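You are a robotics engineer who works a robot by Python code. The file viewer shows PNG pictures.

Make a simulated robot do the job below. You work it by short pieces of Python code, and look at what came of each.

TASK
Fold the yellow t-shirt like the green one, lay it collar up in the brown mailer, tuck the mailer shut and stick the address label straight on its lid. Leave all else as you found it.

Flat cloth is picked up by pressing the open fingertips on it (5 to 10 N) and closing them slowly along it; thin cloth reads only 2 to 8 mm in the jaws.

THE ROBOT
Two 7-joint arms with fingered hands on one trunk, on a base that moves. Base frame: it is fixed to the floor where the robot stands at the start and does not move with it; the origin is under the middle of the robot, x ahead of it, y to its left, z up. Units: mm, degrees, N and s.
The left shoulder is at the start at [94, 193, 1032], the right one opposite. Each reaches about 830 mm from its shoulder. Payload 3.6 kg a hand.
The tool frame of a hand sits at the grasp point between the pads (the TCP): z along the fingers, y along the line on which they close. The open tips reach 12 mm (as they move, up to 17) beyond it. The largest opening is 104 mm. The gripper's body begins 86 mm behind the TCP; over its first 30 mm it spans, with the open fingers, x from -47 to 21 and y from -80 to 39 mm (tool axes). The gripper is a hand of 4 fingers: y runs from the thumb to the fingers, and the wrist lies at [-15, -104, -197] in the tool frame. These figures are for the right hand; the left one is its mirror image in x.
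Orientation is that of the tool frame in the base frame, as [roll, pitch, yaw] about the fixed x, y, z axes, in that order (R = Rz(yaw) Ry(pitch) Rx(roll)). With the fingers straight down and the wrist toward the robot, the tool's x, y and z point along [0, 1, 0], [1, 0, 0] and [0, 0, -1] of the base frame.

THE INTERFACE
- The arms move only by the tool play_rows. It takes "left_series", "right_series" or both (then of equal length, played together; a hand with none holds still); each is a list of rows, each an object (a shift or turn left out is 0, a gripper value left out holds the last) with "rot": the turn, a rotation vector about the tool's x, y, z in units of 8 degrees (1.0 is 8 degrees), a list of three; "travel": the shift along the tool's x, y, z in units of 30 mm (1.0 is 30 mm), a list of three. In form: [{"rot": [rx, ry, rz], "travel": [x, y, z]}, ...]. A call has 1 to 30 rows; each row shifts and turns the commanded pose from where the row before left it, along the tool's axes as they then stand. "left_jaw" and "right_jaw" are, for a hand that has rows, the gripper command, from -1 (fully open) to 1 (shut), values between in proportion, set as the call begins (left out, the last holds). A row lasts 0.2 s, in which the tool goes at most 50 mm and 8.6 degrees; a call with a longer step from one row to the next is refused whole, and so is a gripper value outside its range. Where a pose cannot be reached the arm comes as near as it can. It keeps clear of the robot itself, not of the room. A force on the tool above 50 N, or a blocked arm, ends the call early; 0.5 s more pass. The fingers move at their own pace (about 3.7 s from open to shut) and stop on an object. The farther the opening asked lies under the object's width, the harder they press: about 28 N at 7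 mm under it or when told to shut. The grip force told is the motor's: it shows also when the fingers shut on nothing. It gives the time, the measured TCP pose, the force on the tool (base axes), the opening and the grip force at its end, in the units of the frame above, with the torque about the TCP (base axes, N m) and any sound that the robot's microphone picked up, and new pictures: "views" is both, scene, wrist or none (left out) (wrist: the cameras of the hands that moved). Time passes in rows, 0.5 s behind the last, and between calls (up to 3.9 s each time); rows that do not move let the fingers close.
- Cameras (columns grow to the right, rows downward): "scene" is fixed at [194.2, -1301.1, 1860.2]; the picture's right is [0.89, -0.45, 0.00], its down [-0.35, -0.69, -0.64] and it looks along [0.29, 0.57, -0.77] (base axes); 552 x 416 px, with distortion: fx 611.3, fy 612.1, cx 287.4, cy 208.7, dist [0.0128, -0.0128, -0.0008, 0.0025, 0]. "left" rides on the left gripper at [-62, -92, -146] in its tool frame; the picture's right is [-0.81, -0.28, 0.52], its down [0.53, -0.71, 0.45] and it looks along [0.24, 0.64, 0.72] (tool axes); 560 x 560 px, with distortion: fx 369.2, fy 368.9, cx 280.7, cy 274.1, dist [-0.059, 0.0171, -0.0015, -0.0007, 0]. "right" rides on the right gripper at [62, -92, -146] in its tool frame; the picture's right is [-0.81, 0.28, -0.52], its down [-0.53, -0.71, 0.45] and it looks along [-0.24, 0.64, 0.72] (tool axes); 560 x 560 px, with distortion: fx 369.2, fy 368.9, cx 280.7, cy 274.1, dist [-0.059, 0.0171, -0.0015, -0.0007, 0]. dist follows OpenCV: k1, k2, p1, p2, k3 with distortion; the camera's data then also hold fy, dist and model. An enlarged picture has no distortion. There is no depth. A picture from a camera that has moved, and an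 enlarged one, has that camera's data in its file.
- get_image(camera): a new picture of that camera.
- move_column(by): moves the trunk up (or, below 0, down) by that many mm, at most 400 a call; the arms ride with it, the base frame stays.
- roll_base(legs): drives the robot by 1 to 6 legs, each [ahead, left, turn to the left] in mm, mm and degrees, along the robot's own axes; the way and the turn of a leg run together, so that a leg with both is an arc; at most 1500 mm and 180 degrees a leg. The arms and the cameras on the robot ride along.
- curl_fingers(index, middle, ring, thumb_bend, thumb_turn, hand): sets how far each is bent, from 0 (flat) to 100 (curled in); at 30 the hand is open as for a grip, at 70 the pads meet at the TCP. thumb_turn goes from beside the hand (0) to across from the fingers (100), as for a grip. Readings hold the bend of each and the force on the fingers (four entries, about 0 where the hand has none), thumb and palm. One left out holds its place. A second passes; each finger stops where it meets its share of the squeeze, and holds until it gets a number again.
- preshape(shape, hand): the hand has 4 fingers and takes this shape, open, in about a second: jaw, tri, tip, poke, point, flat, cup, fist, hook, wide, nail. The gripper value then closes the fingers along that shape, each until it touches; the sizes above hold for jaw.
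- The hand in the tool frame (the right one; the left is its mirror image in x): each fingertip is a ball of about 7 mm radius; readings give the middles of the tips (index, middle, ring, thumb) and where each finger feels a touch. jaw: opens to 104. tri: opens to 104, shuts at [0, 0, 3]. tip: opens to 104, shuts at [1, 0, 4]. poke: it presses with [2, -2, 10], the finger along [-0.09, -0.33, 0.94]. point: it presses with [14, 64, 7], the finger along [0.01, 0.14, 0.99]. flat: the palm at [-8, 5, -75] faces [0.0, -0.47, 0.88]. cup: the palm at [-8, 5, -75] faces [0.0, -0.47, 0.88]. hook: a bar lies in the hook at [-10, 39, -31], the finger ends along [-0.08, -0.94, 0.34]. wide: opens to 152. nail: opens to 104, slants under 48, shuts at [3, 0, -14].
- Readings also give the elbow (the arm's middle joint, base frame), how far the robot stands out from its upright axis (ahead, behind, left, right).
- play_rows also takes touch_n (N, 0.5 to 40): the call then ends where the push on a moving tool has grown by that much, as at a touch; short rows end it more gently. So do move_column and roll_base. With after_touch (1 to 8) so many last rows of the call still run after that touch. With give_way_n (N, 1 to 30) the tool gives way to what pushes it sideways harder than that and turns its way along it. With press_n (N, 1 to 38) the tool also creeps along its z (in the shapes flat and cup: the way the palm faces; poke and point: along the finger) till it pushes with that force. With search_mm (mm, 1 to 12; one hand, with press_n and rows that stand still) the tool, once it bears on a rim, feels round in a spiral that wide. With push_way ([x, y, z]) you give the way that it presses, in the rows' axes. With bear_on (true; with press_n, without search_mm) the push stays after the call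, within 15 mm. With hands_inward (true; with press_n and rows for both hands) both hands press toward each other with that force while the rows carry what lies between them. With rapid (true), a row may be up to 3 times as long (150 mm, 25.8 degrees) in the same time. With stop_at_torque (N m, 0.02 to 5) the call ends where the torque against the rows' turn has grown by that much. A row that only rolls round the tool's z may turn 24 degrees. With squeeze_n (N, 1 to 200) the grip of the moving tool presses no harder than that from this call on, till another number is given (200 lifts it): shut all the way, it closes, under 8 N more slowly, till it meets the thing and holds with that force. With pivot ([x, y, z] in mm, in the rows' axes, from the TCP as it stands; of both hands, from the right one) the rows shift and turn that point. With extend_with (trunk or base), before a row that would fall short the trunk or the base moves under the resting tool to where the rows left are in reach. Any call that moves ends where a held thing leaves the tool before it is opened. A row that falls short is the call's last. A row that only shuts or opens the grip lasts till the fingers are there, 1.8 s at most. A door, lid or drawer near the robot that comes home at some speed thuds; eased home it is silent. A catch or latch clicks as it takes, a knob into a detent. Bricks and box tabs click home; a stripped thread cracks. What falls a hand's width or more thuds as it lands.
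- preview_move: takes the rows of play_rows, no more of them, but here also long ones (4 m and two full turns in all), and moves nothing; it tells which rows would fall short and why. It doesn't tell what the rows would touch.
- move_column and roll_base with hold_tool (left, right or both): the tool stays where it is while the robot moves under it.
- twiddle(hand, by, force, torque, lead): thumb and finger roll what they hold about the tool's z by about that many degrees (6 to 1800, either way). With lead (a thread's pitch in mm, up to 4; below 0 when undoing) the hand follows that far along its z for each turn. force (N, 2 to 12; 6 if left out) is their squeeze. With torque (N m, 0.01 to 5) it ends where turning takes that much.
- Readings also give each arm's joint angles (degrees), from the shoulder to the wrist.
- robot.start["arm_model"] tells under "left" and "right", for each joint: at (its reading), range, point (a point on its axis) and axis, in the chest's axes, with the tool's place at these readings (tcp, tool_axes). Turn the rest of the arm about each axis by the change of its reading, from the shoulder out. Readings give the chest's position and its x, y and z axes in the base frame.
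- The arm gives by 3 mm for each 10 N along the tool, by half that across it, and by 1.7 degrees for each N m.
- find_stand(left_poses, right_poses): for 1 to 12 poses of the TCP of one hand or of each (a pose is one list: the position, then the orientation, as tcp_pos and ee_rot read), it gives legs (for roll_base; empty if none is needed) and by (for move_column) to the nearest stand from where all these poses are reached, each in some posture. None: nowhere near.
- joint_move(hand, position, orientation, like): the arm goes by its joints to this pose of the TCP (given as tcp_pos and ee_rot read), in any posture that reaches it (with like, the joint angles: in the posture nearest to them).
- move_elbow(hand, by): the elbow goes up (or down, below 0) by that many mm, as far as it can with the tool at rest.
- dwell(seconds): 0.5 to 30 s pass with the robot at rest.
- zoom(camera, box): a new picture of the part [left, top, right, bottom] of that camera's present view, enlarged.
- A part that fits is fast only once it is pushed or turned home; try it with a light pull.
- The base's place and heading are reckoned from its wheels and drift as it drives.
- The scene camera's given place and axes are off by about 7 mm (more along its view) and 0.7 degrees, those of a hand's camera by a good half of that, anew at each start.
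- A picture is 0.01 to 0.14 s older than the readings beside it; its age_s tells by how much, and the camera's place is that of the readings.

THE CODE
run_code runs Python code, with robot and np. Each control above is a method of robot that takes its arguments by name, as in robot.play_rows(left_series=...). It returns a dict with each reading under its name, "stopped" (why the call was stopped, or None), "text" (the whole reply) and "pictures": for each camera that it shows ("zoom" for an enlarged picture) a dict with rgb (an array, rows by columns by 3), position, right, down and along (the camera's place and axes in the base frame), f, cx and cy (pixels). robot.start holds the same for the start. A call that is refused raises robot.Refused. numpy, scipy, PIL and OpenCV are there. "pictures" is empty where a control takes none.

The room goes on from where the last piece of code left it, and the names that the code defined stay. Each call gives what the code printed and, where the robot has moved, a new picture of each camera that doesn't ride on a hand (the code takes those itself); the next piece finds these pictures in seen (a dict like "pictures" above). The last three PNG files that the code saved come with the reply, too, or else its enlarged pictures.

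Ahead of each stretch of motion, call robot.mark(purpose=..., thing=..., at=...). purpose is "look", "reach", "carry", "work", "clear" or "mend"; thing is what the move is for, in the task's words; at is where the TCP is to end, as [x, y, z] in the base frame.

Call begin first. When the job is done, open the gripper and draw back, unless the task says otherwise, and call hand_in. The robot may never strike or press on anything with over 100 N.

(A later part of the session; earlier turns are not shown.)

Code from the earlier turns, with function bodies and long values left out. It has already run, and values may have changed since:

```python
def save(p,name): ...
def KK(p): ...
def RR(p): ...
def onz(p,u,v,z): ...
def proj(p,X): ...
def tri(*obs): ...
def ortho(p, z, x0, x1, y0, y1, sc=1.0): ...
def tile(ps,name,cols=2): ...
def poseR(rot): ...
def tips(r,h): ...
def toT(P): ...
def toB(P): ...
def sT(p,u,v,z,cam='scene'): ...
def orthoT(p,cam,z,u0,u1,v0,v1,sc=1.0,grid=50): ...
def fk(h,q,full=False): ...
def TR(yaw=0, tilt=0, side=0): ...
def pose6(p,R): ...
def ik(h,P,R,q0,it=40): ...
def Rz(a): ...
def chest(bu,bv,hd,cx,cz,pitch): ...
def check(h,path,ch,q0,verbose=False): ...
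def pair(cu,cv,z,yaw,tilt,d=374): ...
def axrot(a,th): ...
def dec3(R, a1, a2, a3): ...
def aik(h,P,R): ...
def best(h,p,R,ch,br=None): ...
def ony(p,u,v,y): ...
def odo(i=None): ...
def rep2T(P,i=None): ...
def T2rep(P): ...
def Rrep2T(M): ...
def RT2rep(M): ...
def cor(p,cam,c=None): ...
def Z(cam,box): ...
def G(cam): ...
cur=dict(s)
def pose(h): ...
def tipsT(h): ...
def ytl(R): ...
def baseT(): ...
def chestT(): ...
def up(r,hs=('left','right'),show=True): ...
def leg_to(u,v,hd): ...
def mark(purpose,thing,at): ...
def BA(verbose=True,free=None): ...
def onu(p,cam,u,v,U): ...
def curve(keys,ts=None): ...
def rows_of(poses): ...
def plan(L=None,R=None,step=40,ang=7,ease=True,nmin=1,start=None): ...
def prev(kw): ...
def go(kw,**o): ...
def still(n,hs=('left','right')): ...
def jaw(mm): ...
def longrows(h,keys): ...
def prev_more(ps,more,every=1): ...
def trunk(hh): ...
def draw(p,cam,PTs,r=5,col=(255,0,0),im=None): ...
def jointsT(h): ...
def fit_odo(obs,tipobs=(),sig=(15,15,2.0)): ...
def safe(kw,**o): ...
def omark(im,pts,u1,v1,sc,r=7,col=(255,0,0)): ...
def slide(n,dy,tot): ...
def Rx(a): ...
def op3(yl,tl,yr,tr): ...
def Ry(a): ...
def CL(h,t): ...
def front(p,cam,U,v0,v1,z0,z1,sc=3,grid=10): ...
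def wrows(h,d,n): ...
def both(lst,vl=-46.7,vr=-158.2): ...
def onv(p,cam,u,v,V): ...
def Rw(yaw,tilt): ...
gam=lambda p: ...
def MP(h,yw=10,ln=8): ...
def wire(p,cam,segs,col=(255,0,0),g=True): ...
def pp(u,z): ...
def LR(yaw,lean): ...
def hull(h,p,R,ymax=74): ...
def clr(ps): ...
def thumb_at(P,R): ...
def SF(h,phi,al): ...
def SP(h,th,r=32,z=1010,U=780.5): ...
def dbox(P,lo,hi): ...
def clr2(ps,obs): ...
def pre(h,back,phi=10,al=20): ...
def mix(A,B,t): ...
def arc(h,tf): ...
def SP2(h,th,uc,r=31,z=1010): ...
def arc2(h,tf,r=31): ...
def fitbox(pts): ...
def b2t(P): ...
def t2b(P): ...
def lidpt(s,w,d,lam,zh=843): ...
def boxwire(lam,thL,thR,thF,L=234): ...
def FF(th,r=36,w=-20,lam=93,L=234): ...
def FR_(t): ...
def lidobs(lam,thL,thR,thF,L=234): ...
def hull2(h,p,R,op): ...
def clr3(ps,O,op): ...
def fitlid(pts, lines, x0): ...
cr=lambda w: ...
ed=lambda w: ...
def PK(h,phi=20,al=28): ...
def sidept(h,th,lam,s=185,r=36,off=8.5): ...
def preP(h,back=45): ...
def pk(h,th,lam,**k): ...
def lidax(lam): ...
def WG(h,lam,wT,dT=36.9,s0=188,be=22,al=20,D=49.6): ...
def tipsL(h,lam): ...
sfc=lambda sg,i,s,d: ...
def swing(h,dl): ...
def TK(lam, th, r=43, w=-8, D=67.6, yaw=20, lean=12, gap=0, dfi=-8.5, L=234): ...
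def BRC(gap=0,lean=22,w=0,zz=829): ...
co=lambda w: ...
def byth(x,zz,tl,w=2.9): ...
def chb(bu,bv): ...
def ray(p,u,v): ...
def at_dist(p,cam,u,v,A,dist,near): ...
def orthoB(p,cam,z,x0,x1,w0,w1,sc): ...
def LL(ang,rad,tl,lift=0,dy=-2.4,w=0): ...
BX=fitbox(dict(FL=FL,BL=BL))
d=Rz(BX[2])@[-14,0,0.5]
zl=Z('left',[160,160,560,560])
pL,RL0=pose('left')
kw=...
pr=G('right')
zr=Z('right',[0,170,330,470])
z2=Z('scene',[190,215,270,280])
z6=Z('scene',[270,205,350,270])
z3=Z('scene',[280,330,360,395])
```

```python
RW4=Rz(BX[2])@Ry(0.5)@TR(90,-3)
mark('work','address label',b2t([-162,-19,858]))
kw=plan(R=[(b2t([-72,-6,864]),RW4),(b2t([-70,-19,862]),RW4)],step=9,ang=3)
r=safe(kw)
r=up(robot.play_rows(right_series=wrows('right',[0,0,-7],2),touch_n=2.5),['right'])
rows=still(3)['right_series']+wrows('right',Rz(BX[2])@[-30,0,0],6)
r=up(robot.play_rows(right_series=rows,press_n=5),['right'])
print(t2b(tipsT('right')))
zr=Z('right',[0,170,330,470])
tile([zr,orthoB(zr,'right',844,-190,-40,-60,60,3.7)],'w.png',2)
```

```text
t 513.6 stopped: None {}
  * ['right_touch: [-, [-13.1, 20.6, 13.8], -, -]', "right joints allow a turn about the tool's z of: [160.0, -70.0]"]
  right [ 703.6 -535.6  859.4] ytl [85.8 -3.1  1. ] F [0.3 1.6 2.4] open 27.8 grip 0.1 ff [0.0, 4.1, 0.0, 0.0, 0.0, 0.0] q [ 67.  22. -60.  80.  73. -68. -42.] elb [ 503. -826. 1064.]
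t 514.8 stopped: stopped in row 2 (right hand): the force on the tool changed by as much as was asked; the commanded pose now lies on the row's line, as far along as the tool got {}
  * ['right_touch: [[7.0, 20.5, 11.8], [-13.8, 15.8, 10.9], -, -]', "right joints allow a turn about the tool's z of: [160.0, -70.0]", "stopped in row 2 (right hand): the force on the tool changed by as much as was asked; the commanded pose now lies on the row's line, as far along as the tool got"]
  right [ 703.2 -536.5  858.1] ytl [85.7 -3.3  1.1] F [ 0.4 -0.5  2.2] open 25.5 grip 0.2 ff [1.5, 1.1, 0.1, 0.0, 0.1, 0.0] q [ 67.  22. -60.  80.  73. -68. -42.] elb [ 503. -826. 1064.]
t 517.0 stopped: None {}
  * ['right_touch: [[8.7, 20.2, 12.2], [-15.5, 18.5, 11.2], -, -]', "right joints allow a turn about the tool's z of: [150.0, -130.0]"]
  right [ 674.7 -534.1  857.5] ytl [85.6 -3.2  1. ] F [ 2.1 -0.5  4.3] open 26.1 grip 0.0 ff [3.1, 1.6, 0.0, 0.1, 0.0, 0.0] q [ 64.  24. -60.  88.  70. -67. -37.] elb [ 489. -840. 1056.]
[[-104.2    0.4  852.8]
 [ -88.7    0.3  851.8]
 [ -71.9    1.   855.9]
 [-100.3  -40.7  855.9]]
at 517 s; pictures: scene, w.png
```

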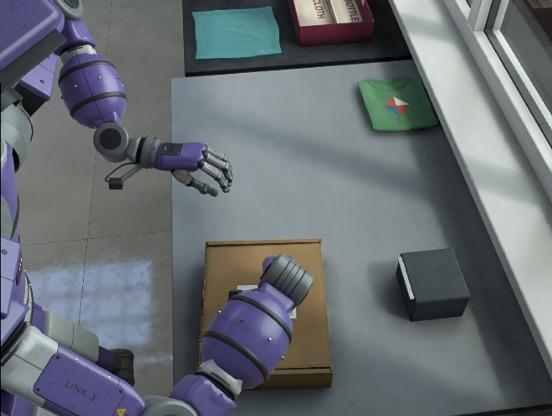

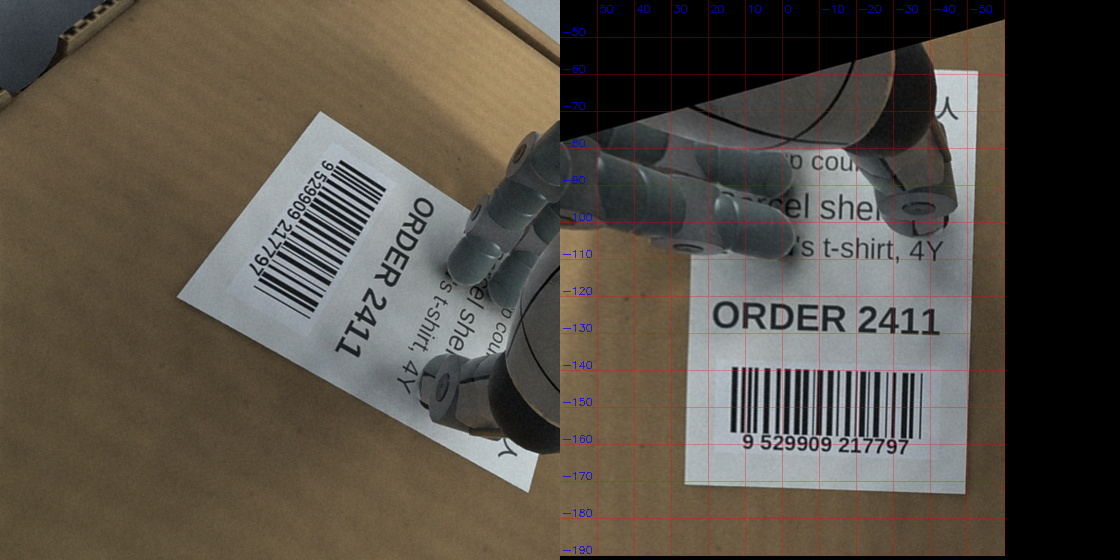

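```python
LE=[b2t([-170.9,26.3,844]),b2t([-173.3,-49.3,844]),b2t([-59.2,-52.8,844])]
z2=Z('scene',[190,215,270,280]);z6=Z('scene',[270,205,350,270]);z3=Z('scene',[280,335,360,400]);tile([gam(z2),gam(z6),gam(z3)],'z.png',3)
```

```text
at 517 s; pictures: z.png
```

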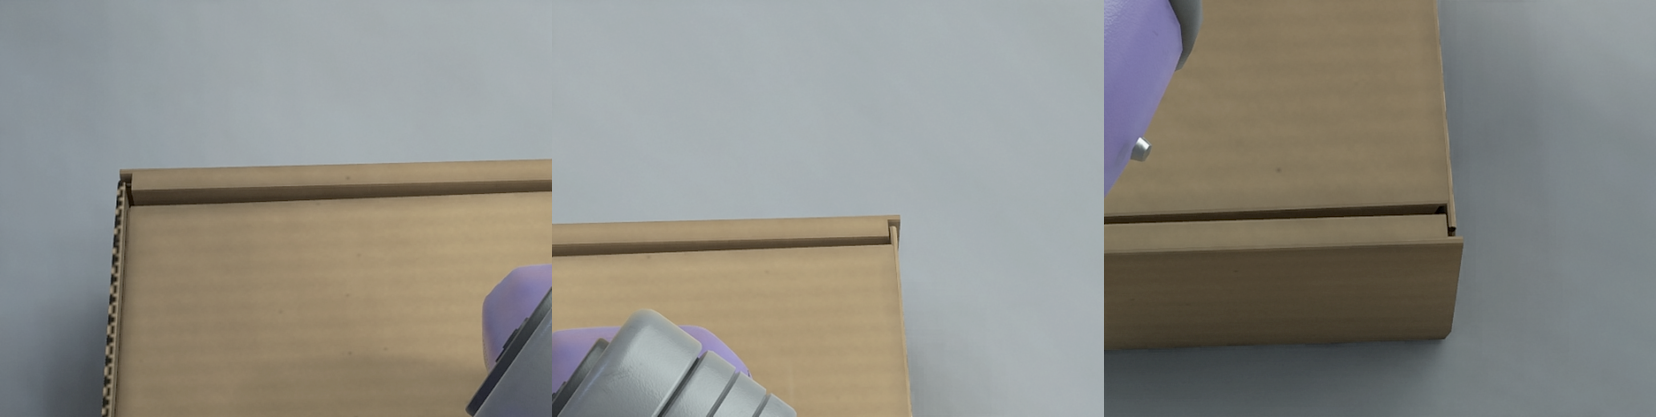

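```python
FL=sT(z2,121,170,845);BL=sT(z6,348,215,845);BR=sT(z3,359,242,845);print(FL,BL,BR)
BX=fitbox(dict(FL=FL,BL=BL,BR=BR))
L_=[t2b(x_) for x_ in LE];print(np.round(L_,1),np.degrees(np.arctan2(L_[2][1]-L_[1][1],L_[2][0]-L_[1][0])),t2b(tipsT('right')))
```

```text
[ 551.6 -368.2  845. ] [ 790.9 -391.1  845. ] [ 762.7 -688.6  845. ]
box [ 775.3 -539.4   -5.4] res [ 0.9 -0.8 -0.5 -0.5 -0.4  1.3]
[[-172.8   39.6  844. ]
 [-173.7  -36.1  844. ]
 [ -59.5  -37.2  844. ]] -0.5827709423810176 [[-105.6   15.1  852.8]
 [ -90.1   15.3  851.8]
 [ -73.4   16.3  855.9]
 [-100.8  -25.9  855.9]]
at 517 s; pictures: none, as the robot has not moved
```

```python
def path_rows(h,pts,step=9):
    R=pose(h)[1];rows=[];a=np.array(pts[0],float)
    for b_ in pts[1:]:
        b_=np.array(b_,float);d=b_-a;n=max(1,int(np.ceil(np.linalg.norm(d)/step)))
        t=R.T@(Rz(BX[2])@[d[0],d[1],-0.012*-d[0]*0])/30/n
        rows+=[{'travel':[float(x) for x in t],'rot':[0,0,0]} for _ in range(n)];a=b_
    return rows
t0=t2b(tipsT('right'))[0][:2]
mark('work','address label',b2t([-74,-47,858]))
r=up(robot.play_rows(right_series=path_rows('right',[t0,(-168,12),(-168,30),(-77,30),(-77,-8)]),press_n=4.5),['right'])
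t0=t2b(tipsT('right'))[0][:2];print(t0)
ps=G('scene')
r=up(robot.play_rows(right_series=path_rows('right',[t0,(-168,-8),(-168,-27),(-77,-27)]),press_n=4.5),['right'])
print(t2b(tipsT('right')))
zr=Z('right',[0,100,330,470])
tile([zr,orthoB(zr,'right',844,-190,-40,-60,60,3.7)],'w.png',2)
```

```text
t 522.5 stopped: None {}
  * ['right_touch: [[7.2, 22.1, 11.7], [-13.4, 18.6, 12.6], -, -]', "right joints allow a turn about the tool's z of: [160.0, -80.0]"]
  right [ 700.6 -559.   857.5] ytl [85.7 -3.1  1. ] F [-0.   2.3  3.9] open 25.5 grip 0.1 ff [7.8, 257.1, 0.0, 0.0, 0.0, 0.0] q [ 65.  25. -58.  82.  73. -69. -44.] elb [ 493. -843. 1062.]
[-78.9  -8.5]
t 528.0 stopped: None {}
  * ['right_touch: [[6.6, 20.2, 12.7], [-14.7, 18.3, 11.3], -, -]', "right joints allow a turn about the tool's z of: [160.0, -90.0]"]
  right [ 699.8 -579.4  857.3] ytl [85.8 -3.2  1.4] F [-2.9  0.1  6.4] open 25.5 grip 0.2 ff [16.1, 307.0, 0.1, 0.1, 0.1, 0.0] q [ 64.  27. -56.  83.  75. -70. -46.] elb [ 488. -854. 1062.]
[[-77.9 -28.8 852.5]
 [-60.9 -27.3 851.5]
 [-44.1 -26.2 855.5]
 [-71.5 -68.6 855.7]]
at 528 s; pictures: scene, w.png
```

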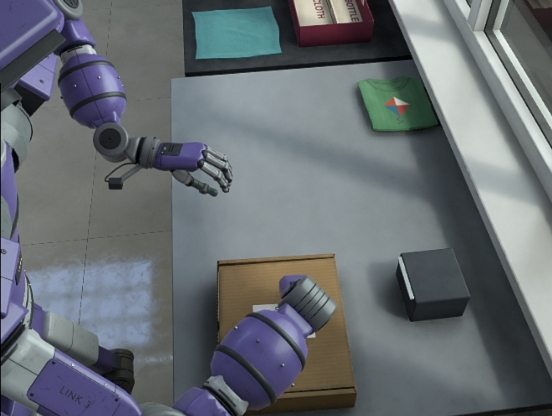

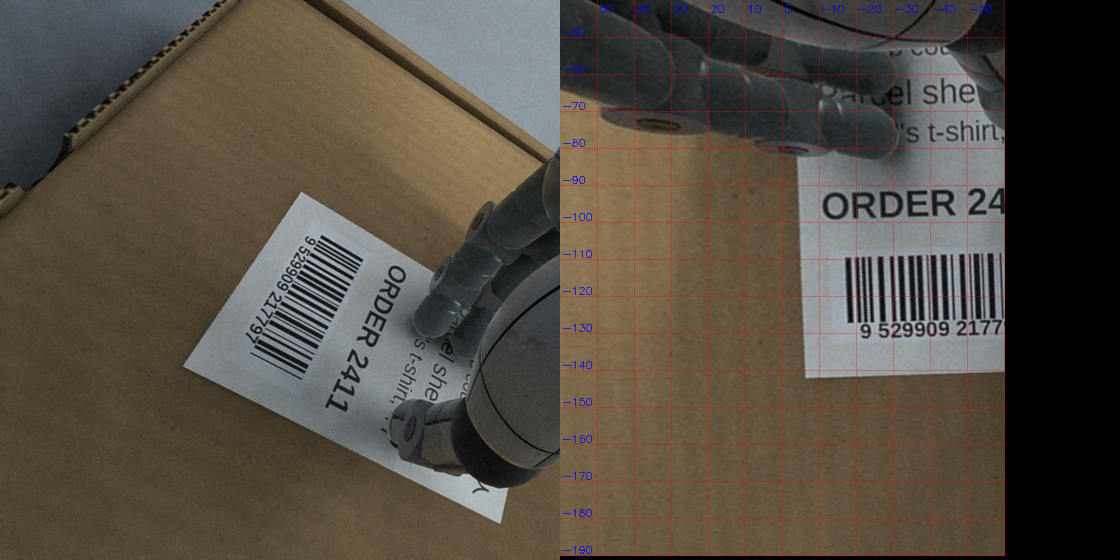

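```python
print(r['text'])
zr=Z('right',[240,260,340,360]);zs=Z('scene',[200,240,370,415])
tile([gam(zr),gam(zs)],'w.png',2)
```

```text
time: 528.0
left_tcp_pos: [462.9, -498.0, 950.1]
left_ee_rot: [140.1, 0.1, 56.6]
left_force: [0.0, 1.2, -0.7]
left_torque: [-0.14, -0.16, -0.16]
left_opening: 19.7
left_gripper_force: 0.1
left_shape: jaw
left_bend: [64.0, 63.0, 64.0, 62.0, 100.0]
left_finger forces: [0.0, 0.1, 0.0, 0.0, 0.1, 0.0]
left_fingertips: [[-5.6, 16.0, 4.6], [11.4, 16.2, 3.6], [27.3, 15.4, -0.5], [0.3, -17.9, 3.2]]
left_joint angles: [61.0, 85.3, -102.9, 137.6, 117.4, 53.5, -58.7]
left_elbow: [274.0, -144.1, 1210.0]
right_tcp_pos: [486.4, -778.7, 857.3]
right_ee_rot: [-176.8, -1.4, 157.6]
right_force: [-2.7, 1.0, 6.4]
right_torque: [0.19, 0.09, 0.05]
right_opening: 25.5
right_gripper_force: 0.2
right_shape: jaw
right_bend: [61.0, 60.0, 60.0, 59.0, 100.0]
right_finger forces: [16.1, 307.0, 0.1, 0.1, 0.1, 0.0]
right_fingertips: [[6.0, 18.5, 3.9], [-11.0, 19.7, 4.4], [-27.7, 20.2, 0.0], [0.5, -21.5, 2.8]]
right_touch: [[6.6, 20.2, 12.7], [-14.7, 18.3, 11.3], -, -]
right_joint angles: [64.1, 26.8, -56.1, 83.0, 74.9, -69.6, -46.2]
right_elbow: [199.1, -974.0, 1062.0]
right joints allow a turn about the tool's z of: [160.0, -90.0]
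trunk travel left (down, up): [-480.0, 56.0]
robot x, y, heading: [45.0, -596.5, -18.1]
stands out: [540.0, 260.0, 570.0, 390.0]
chest position: [70.6, -604.4, 1261.2]
chest axes: [[0.8997, -0.2932, -0.3235], [0.3099, 0.9508, 0.0], [0.3076, -0.1002, 0.9462]]
at 528 s; pictures: w.png
```

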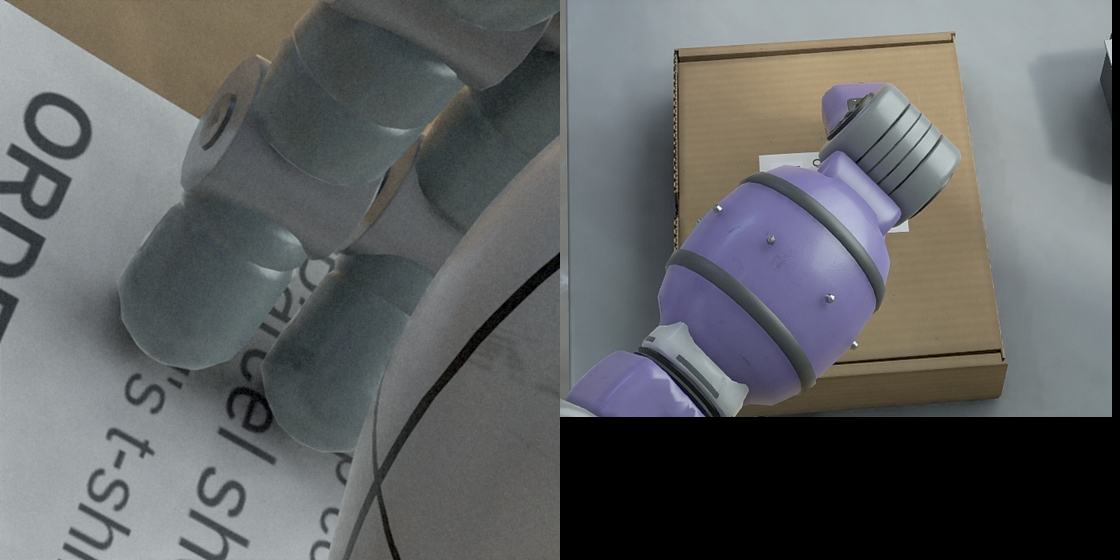

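```python
p,R=pose('right')
mark('clear','address label',p+[0,0,16])
r=up(robot.play_rows(right_series=wrows('right',[0,0,16],6),touch_n=14),['right'])
zr=Z('right',[60,180,400,520]);zs=Z('scene',[200,240,370,415])
tile([zr,gam(zs)],'w.png',2)
```

```text
t 529.6 stopped: None {}
  * ['right_touch: [[4.0, 21.5, 12.2], [-13.2, 18.0, 11.8], -, -]', "right joints allow a turn about the tool's z of: [160.0, -120.0]"]
  right [ 701.1 -579.9  871.3] ytl [85.7 -3.4  1. ] F [ 0.4  0.  -2.2] open 26.4 grip 0.1 ff [4.4, 138.4, 0.0, 0.0, 0.0, 0.0] q [ 65.  27. -56.  85.  75. -71. -44.] elb [ 490. -858. 1067.]
at 530 s; pictures: scene, w.png
```

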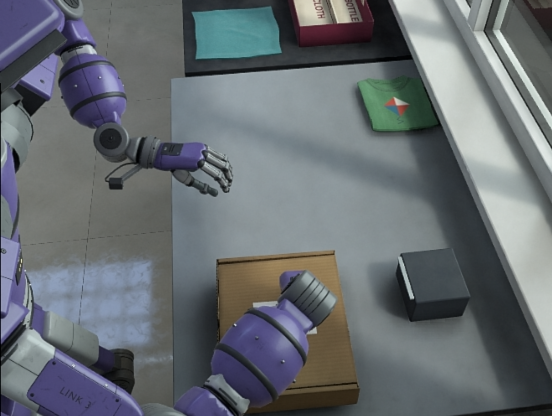

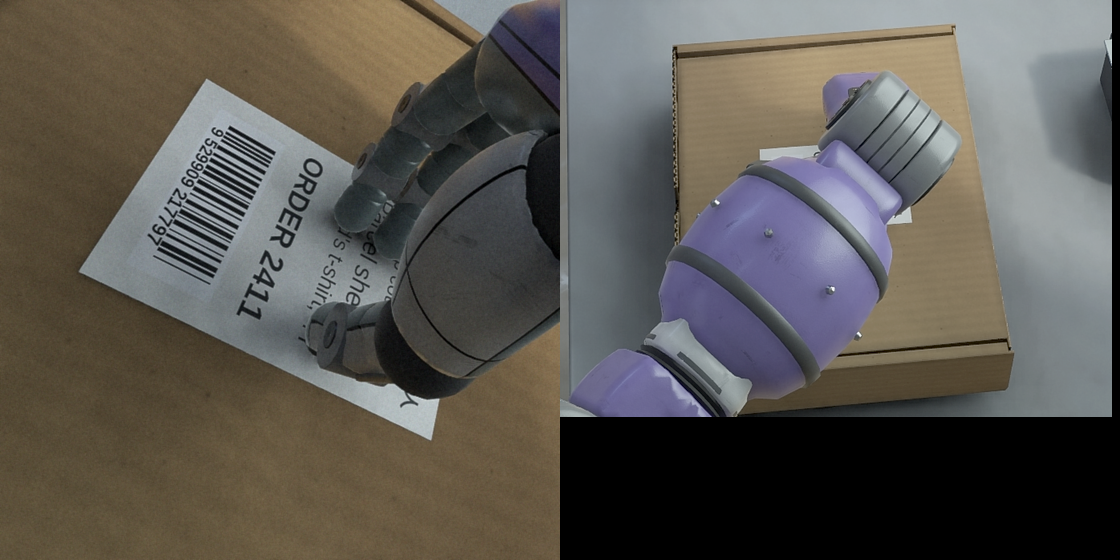

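```python
mark('mend','address label',pose('right')[0])
r=up(robot.dwell(seconds=1.5),['right'])
zr=Z('right',[60,180,400,520]);zs=Z('scene',[200,240,370,415])
tile([zr,gam(zs)],'w.png',2)
```

```text
t 531.6 stopped: None {}
  * ['left_mean force: [0.0, 1.17, -0.67]', 'right_mean force: [0.33, -0.03, -0.89]']
  right [ 701.  -579.6  871.6] ytl [85.7 -3.4  1. ] F [ 0.3  0.2 -0.2] open 25.5 grip 0.1 ff [0.1, 0.0, 0.0, 0.0, 0.0, 0.0] q [ 65.  27. -56.  85.  75. -71. -44.] elb [ 490. -858. 1067.]
at 532 s; pictures: scene, w.png
```

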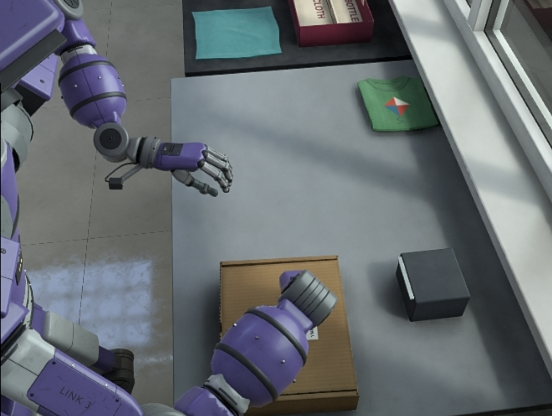

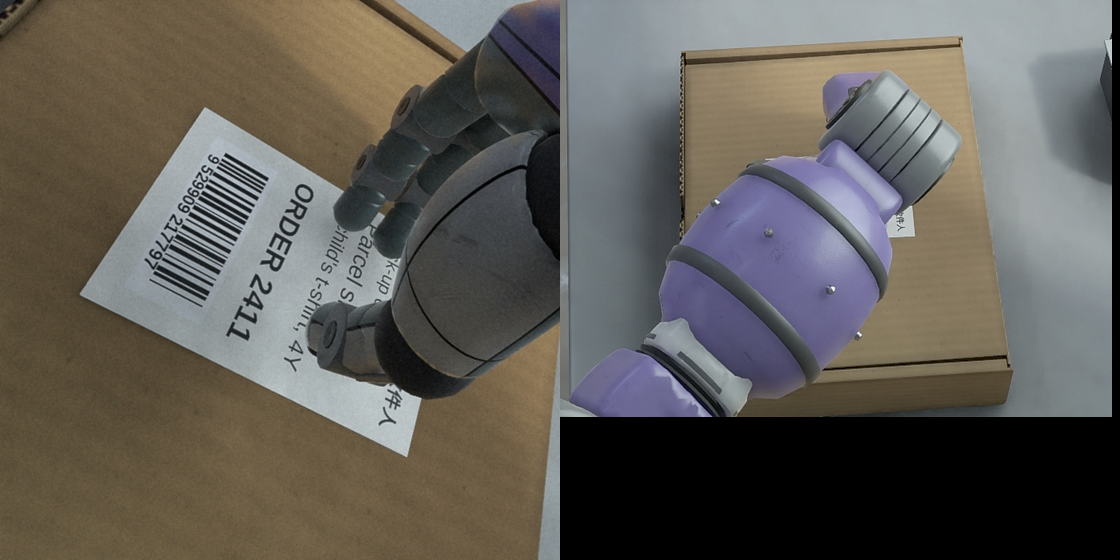

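```python
z2=Z('scene',[200,235,280,300]);z6=Z('scene',[290,230,370,295]);z3=Z('scene',[300,350,380,415]);tile([gam(z2),gam(z6),gam(z3)],'z.png',3)
```

```text
at 532 s; pictures: z.png
```

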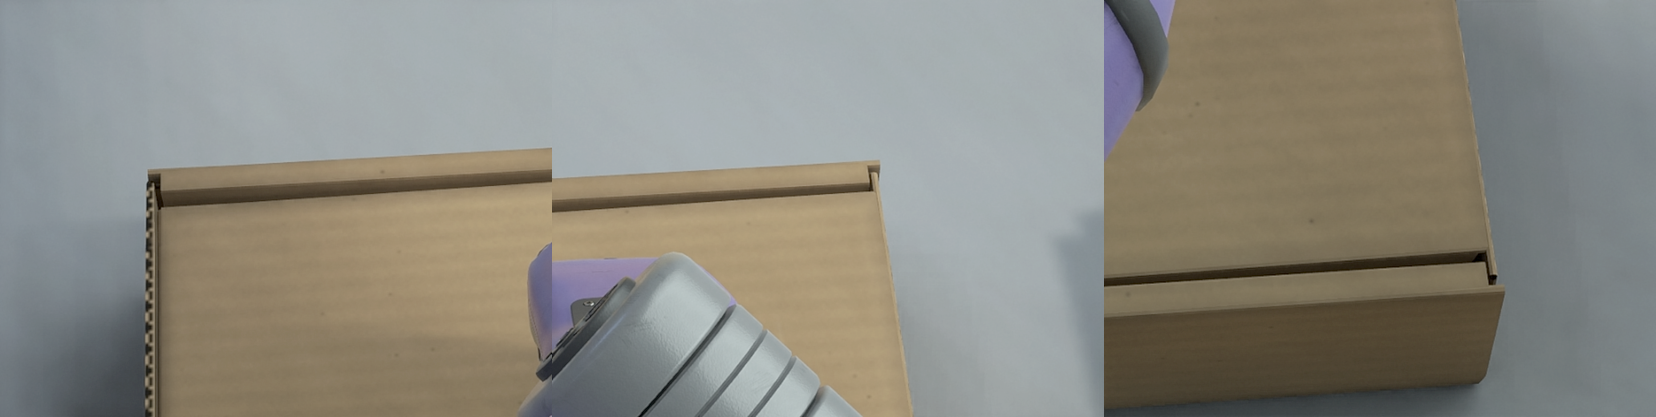

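```python
FL=sT(z2,149,170,845);BL=sT(z6,327,160,845);BR=sT(z3,400,292,845);print(FL,BL,BR)
BX=fitbox(dict(FL=FL,BL=BL,BR=BR));print('centre',b2t([-119,0,0]))
print([t2b(sT(zr,u,v,844,'right')).round(1).tolist() for u,v in((205,107),(80,293),(408,457))],t2b(tipsT('right')))
tile([orthoB(zr,'right',844,-190,-40,-60,60,4)],'o.png',1)
```

```text
[ 578.3 -422.8  845. ] [ 817.9 -437.1  845. ] [ 800.4 -735.7  845. ]
box [ 807.8 -586.    -3.4] res [ 0.8 -0.8 -0.3 -0.7 -0.5  1.4]
centre [ 689.  -578.9    0. ]
[[-172.0, 39.6, 844.0], [-173.1, -35.6, 844.0], [-58.4, -37.0, 844.0]] [[-112.8   19.8  866.5]
 [ -95.8   18.4  866. ]
 [ -79.    19.7  869.9]
 [-107.9  -21.6  870.1]]
at 532 s; pictures: o.png
```

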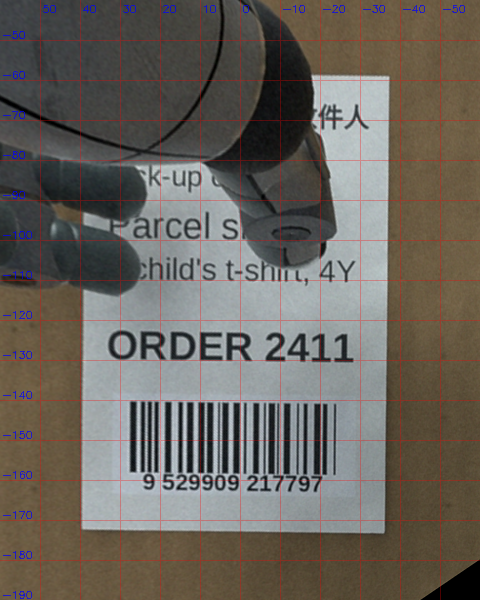

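```python
RW5=Rz(BX[2])@Ry(0.5)@TR(90,-0.4)
def pat(x,w):
    mark('work','address label',b2t([x,w,857]))
    p,_=pose('right');q=b2t([x,w,862])
    r=safe(plan(R=[((p+q)/2+[0,0,2],RW5),(q,RW5)],step=12,ang=3))
    r=up(robot.play_rows(right_series=wrows('right',[0,0,-8],2),touch_n=2.5),['right'],show=False)
    r=up(robot.play_rows(**still(3,('right',)),press_n=6),['right'])
    f=max(cur['right_finger forces'])
    r=up(robot.play_rows(right_series=wrows('right',[0,0,12],3)),['right'])
    return f
f=pat(-128,2)
if f<30 and max(cur['right_finger forces'])<2: f=pat(-160,2)
zr=Z('right',[60,180,400,520]);zs=Z('scene',[200,240,370,415])
tile([zr,gam(zs)],'w.png',2)
```

```text
t 532.5 stopped: None {}
  * ["right joints allow a turn about the tool's z of: [160.0, -140.0]"]
  right [ 679.6 -576.5  861.8] ytl [86.7 -0.3  0.3] F [ 0.4  0.  -0.2] open 25.5 grip 0.1 ff [0.1, 0.0, 0.0, 0.0, 0.0, 0.0] q [ 61.  30. -55.  90.  75. -68. -45.] elb [ 472. -870. 1055.]
t 534.8 stopped: None {}
  * ['left_mean force: [0.02, 1.13, -0.59]', 'right_mean force: [0.04, 0.48, 5.42]', 'right_touch: [[10.1, 19.6, 12.1], [-12.1, 17.8, 12.1], -, [4.3, -24.3, 12.2]]', "right joints allow a turn about the tool's z of: [160.0, -140.0]"]
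  right [ 680.1 -576.3  856.3] ytl [86.7 -0.1  0.3] F [-0.3  0.4  7.5] open 23.2 grip 0.0 ff [1.3, 1.7, 0.1, 0.0, 4.6, 0.0] q [ 60.  30. -55.  89.  75. -67. -46.] elb [ 470. -869. 1053.]
t 535.7 stopped: None {}
  * ["right joints allow a turn about the tool's z of: [160.0, -140.0]"]
  right [ 680.3 -576.4  864.7] ytl [86.7 -0.3  0.3] F [ 0.2  0.4 -0.2] open 22.6 grip 0.0 ff [0.0, 0.0, 0.1, 0.1, 0.0, 0.0] q [ 61.  30. -55.  90.  75. -68. -45.] elb [ 472. -870. 1056.]
t 536.8 stopped: None {}
  * ["right joints allow a turn about the tool's z of: [150.0, -150.0]"]
  right [ 647.9 -574.6  862.1] ytl [86.7 -0.8  0.7] F [ 0.5  0.1 -0.4] open 22.6 grip 0.0 ff [0.0, 0.0, 0.0, 0.0, 0.0, 0.0] q [ 58.  33. -55.  98.  72. -68. -40.] elb [ 456. -884. 1050.]
t 539.0 stopped: None {}
  * ['left_mean force: [-0.02, 1.17, -0.61]', 'right_mean force: [0.21, 0.14, 4.72]', 'right_touch: [[8.5, 20.3, 12.2], [-14.9, 16.6, 10.6], -, [4.1, -23.5, 11.9]]', "right joints allow a turn about the tool's z of: [160.0, -150.0]"]
  right [ 648.4 -574.1  855.2] ytl [86.7 -0.2  0.6] F [0.2 0.1 6.3] open 26.1 grip 0.0 ff [3.3, 2.6, 0.1, 0.1, 0.5, 0.0] q [ 57.  32. -55.  97.  72. -66. -41.] elb [ 455. -882. 1048.]
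t 539.9 stopped: None {}
  * ["right joints allow a turn about the tool's z of: [150.0, -150.0]"]
  right [ 648.3 -574.4  863.8] ytl [86.7 -0.6  0.6] F [ 0.5  0.1 -0.4] open 26.4 grip 0.1 ff [0.0, 0.0, 0.1, 0.1, 0.1, 0.0] q [ 58.  33. -55.  98.  72. -68. -40.] elb [ 456. -884. 1050.]
at 540 s; pictures: scene, w.png
```

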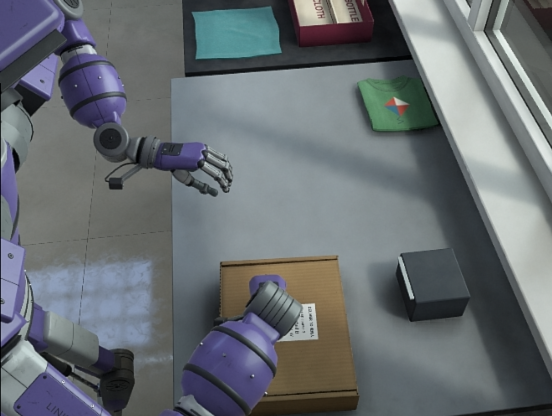

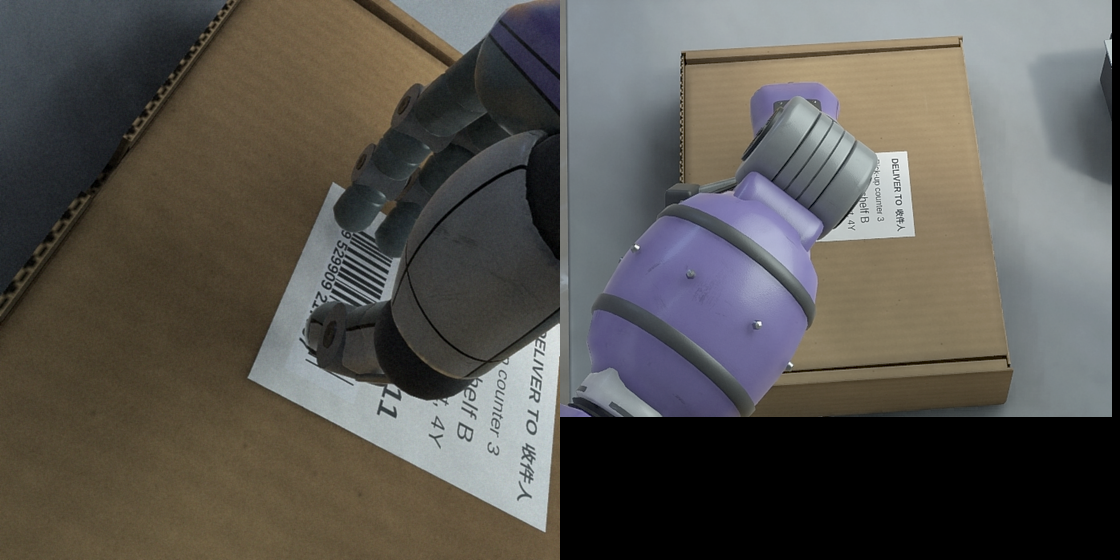

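```python
RN=Rz(BX[2])@TR(90,18)
def th_(x,w,zz): return (b2t([x,w,zz])-RN@[0,-38,2.5],RN)
p,R0=pose('right')
mark('mend','mailer',th_(-122,-120,836)[0])
kw=plan(R=[(b2t([-150,-35,888]),mix(R0,RN,.25)),(th_(-118,-165,872)[0],RN),th_(-112,-170,846),th_(-112,-162,836)],step=22,ang=6)
print(clr3(plan.last,lidobs(0,90,90,90),{'right':60}))
r=safe(kw,right_jaw=jaw(60))
kw=plan(R=[th_(-114,-150,836),th_(-122,-120,836)],step=7,ang=6)
r=safe(kw,touch_n=8)
zs=Z('scene',[190,225,370,410]);tile([gam(zs)],'z.png',1)
```

```text
{'right': [8, 14, 25, 31, 29, 27, 23, 20, 23, 17, 12, 6]}
t 542.5 stopped: None {}
  * ["right joints allow a turn about the tool's z of: [220.0, -110.0]"]
  right [ 688.6 -706.5  850.2] ytl [86.9 17.8 -0.1] F [ 0.3 -0.2 -0.2] open 58.3 grip 0.2 ff [0.0, 0.0, 0.0, 0.1, 0.1, 0.1] q [ 49.  41. -38.  76. 104. -70. -83.] elb [ 416. -927. 1054.]
t 544.9 stopped: None {}
  * ['right_touch: [-, -, -, [0.8, -29.4, 4.7]]', "right joints allow a turn about the tool's z of: [180.0, -120.0]"]
  right [ 681.  -663.   849.8] ytl [86.1 18.3  0.4] F [ 0.1 -0.9 -0.9] open 57.4 grip 0.1 ff [0.0, 0.1, 0.0, 0.0, 0.7, 0.0] q [ 49.  40. -41.  81. 102. -65. -77.] elb [ 416. -920. 1047.]
at 545 s; pictures: scene, z.png
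```

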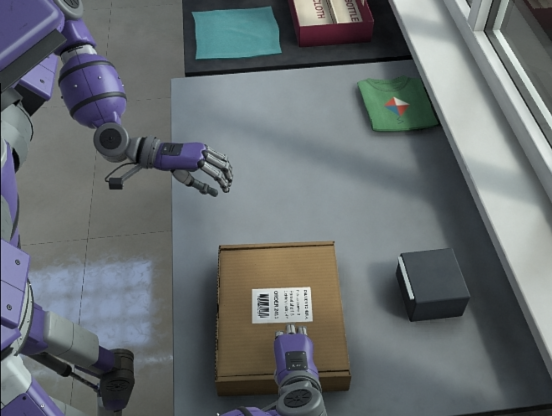

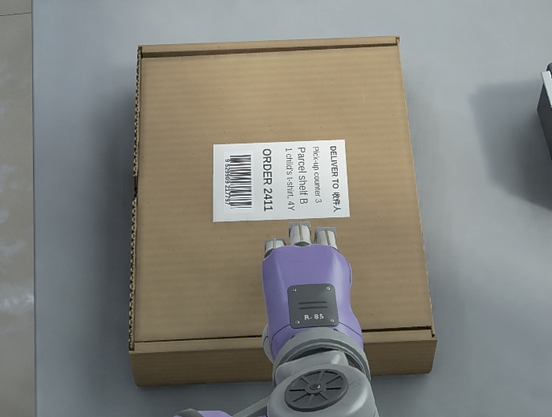

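```python
p,R0=pose('right');RE=TR(55,22)
mark('clear','mailer',[620,-790,960])
pL,RL0=pose('left')
Rk=[(p+[0,-22,14],R0),(p+[-22,-75,70],mix(R0,RE,.5)),([625,-795,960],RE)]
Lk=[(pL+np.array([0,20,10])*t,RL0) for t in(.2,.6,1)]
kw=plan(L=Lk,R=Rk,step=16,ang=5);print(len(kw['left_series']),clr3({'right':plan.last['right']},lidobs(0,90,90,90),{'right':70}))
r=safe(kw,left_jaw=-1,right_jaw=-1,squeeze_n=200)
zs=Z('scene',[190,225,370,410]);ps=G('scene');pr=G('right');zg=Z('scene',[340,55,480,330])
tile([gam(zs),zg,gam(pr)],'z.png',3)
z2=Z('scene',[200,220,280,285]);z6=Z('scene',[290,215,370,280]);z3=Z('scene',[300,340,380,405]);z5=Z('scene',[195,340,275,405]);z7=Z('scene',[240,275,325,335])
tile([gam(z2),gam(z6),z7,gam(z5),gam(z3)],'y.png',3)
```

```text
12 {'right': [-1, -3, -6, 5, 22, 39, 56, 71, 87, 99, 110, 119, 123]}
t 547.8 stopped: None {}
  * ["left joints allow a turn about the tool's z of: [40.0, -30.0]", "right joints allow a turn about the tool's z of: [10.0, -160.0]"]
  left [ 590.8 -300.   959.4] ytl [-15.1  39.9  -0. ] F [-0.2  1.1 -0.7] open 99.5 grip 0.2 ff [0.0, 0.0, 0.0, 0.1, 0.0, 0.0] q [  61.   90. -102.  137.  115.   50.  -54.] elb [ 284.  -39. 1229.]
  right [ 625.  -795.1  960.7] ytl [55.1 21.9 -0.2] F [ 0.7  0.  -0.7] open 98.3 grip 0.1 ff [0.0, 0.0, 0.0, 0.1, 0.1, 0.0] q [  2.  81.  -6. 115. 126. -29. -67.] elb [  283. -1044.  1195.]
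at 548 s; pictures: scene, z.png, y.png
```

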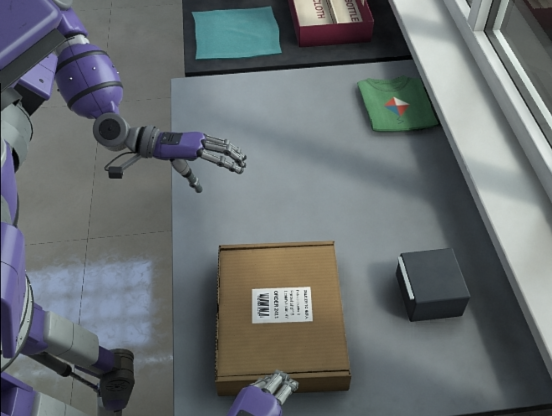

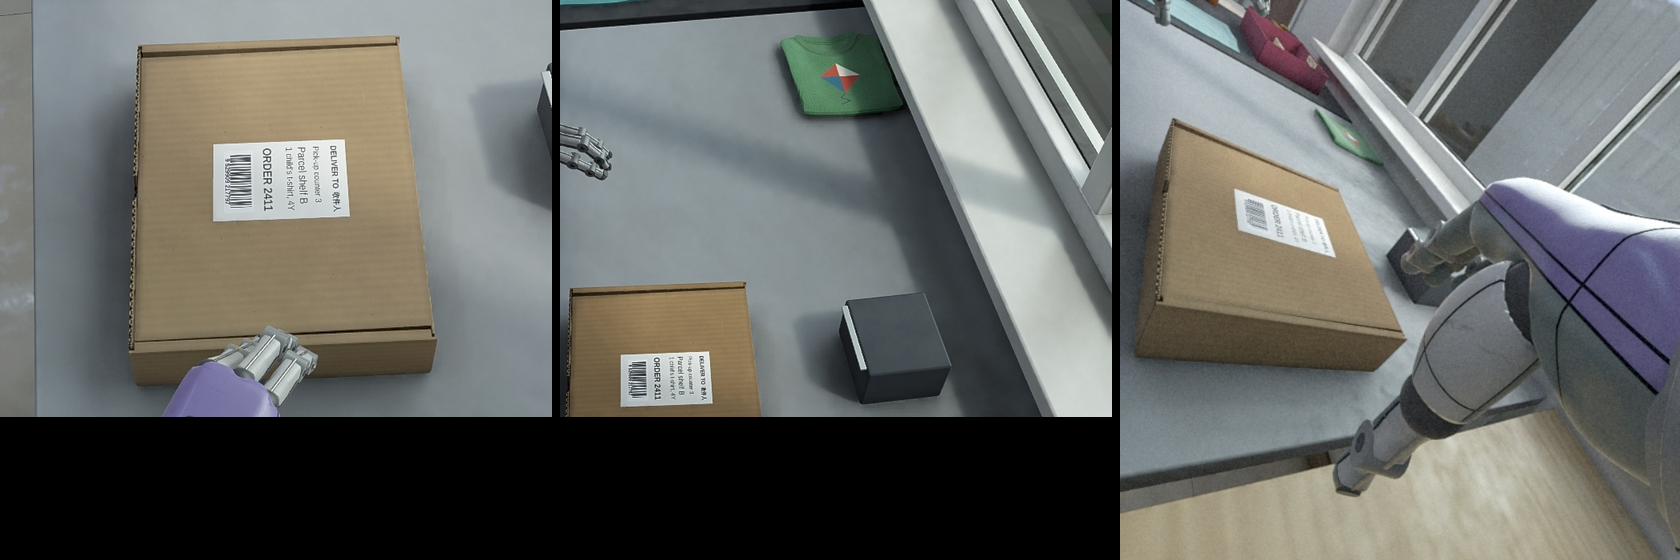

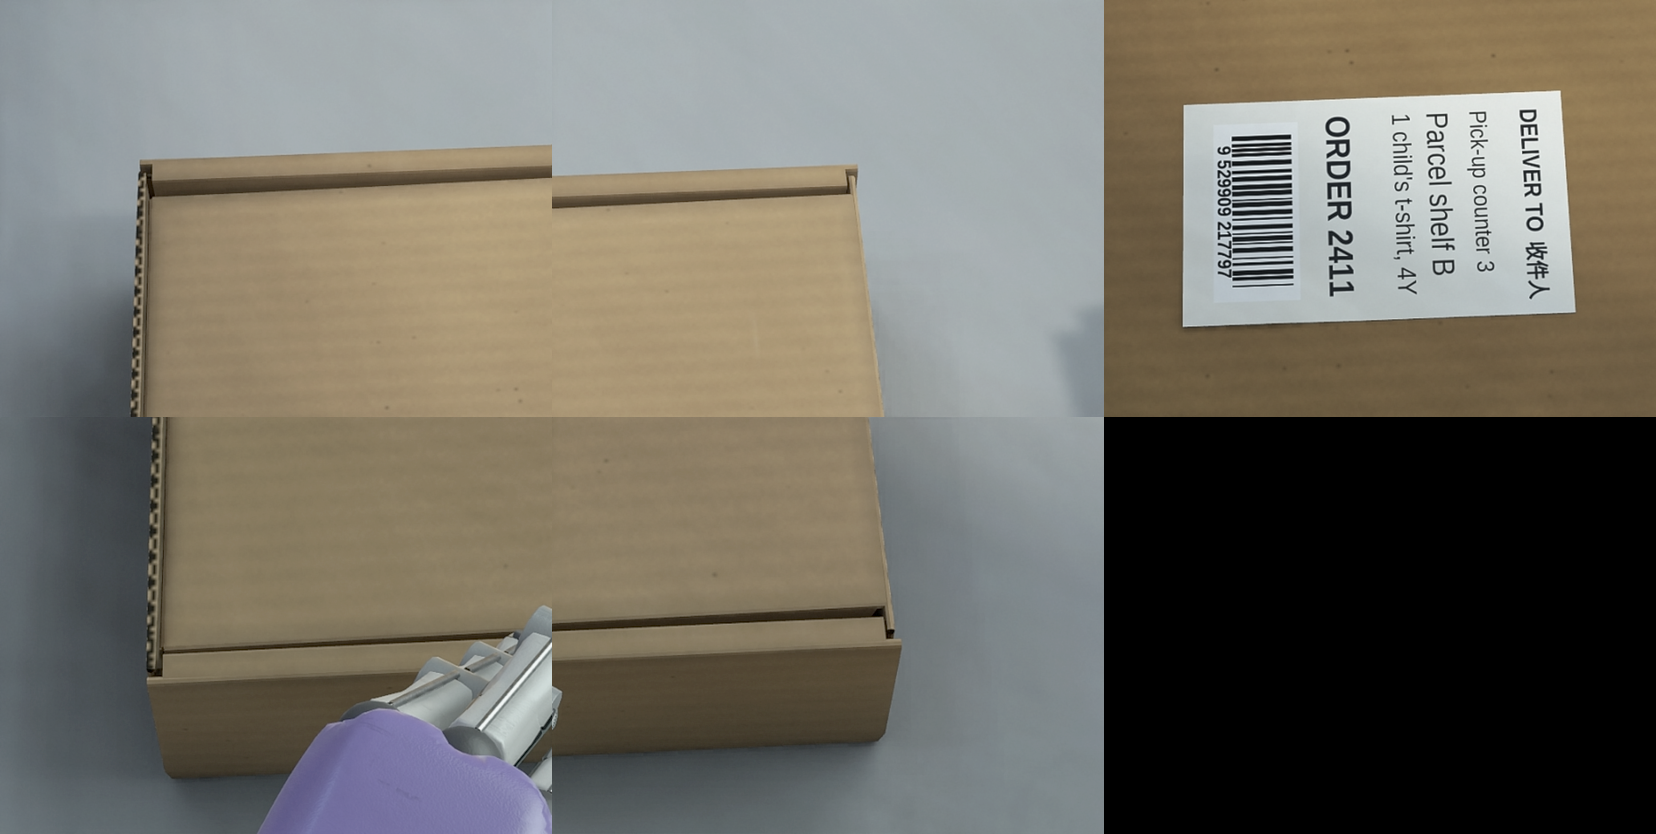

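```python
BX=fitbox(dict(FL=sT(z2,141,160,845),BL=sT(z6,305,165,845),BR=sT(z3,350,228,845),FR=sT(z5,147,266,845)));print('centre',b2t([-119,0,0]))
Lc=np.array([t2b(sT(z7,u,v,844)) for u,v in((80,105),(456,91),(471,312),(79,327))]);print(Lc.round(1))
ax=(Lc[1]+Lc[2]-Lc[0]-Lc[3])/2;print('angle',np.degrees(np.arctan2(ax[1],ax[0])),'centre',Lc.mean(0))
s0=robot.start['pictures']['scene'];tile([s0,ps],'c.png',2)
zr=Z('right',[90,170,240,280]);save(zr,'z.png')
```

```text
box [ 804.2 -548.8   -4.6] res [ 0.6 -1.2 -0.4 -0.5 -1.   1.1  0.7  0.7]
centre [ 685.6 -539.4    0. ]
[[-171.    39.4  844. ]
 [ -57.3   38.9  844. ]
 [ -58.4  -36.9  844. ]
 [-172.1  -36.4  844. ]]
angle -0.2606465631399498 centre [-114.7    1.3  844. ]
at 548 s; pictures: c.png, z.png
```

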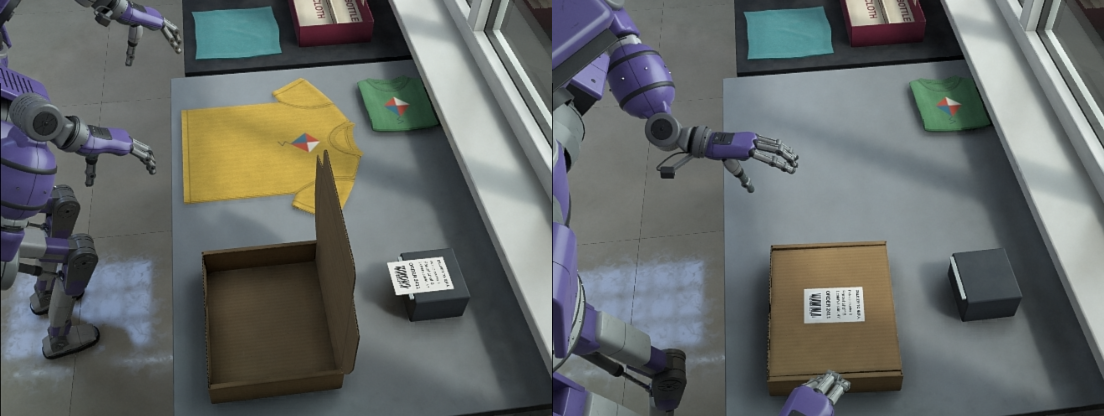

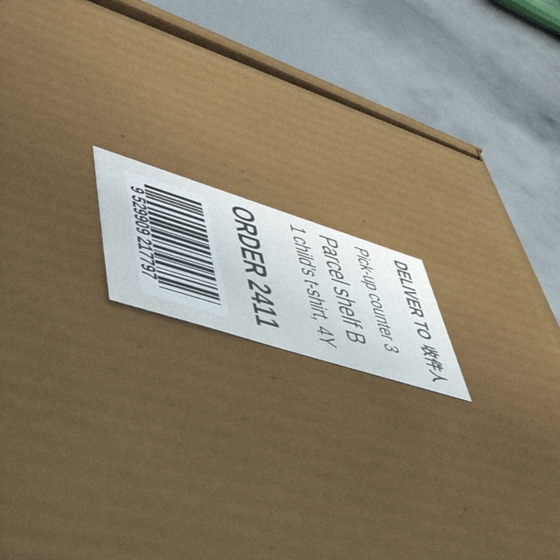

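Request:
hand_in()

```text
Handed in.
```

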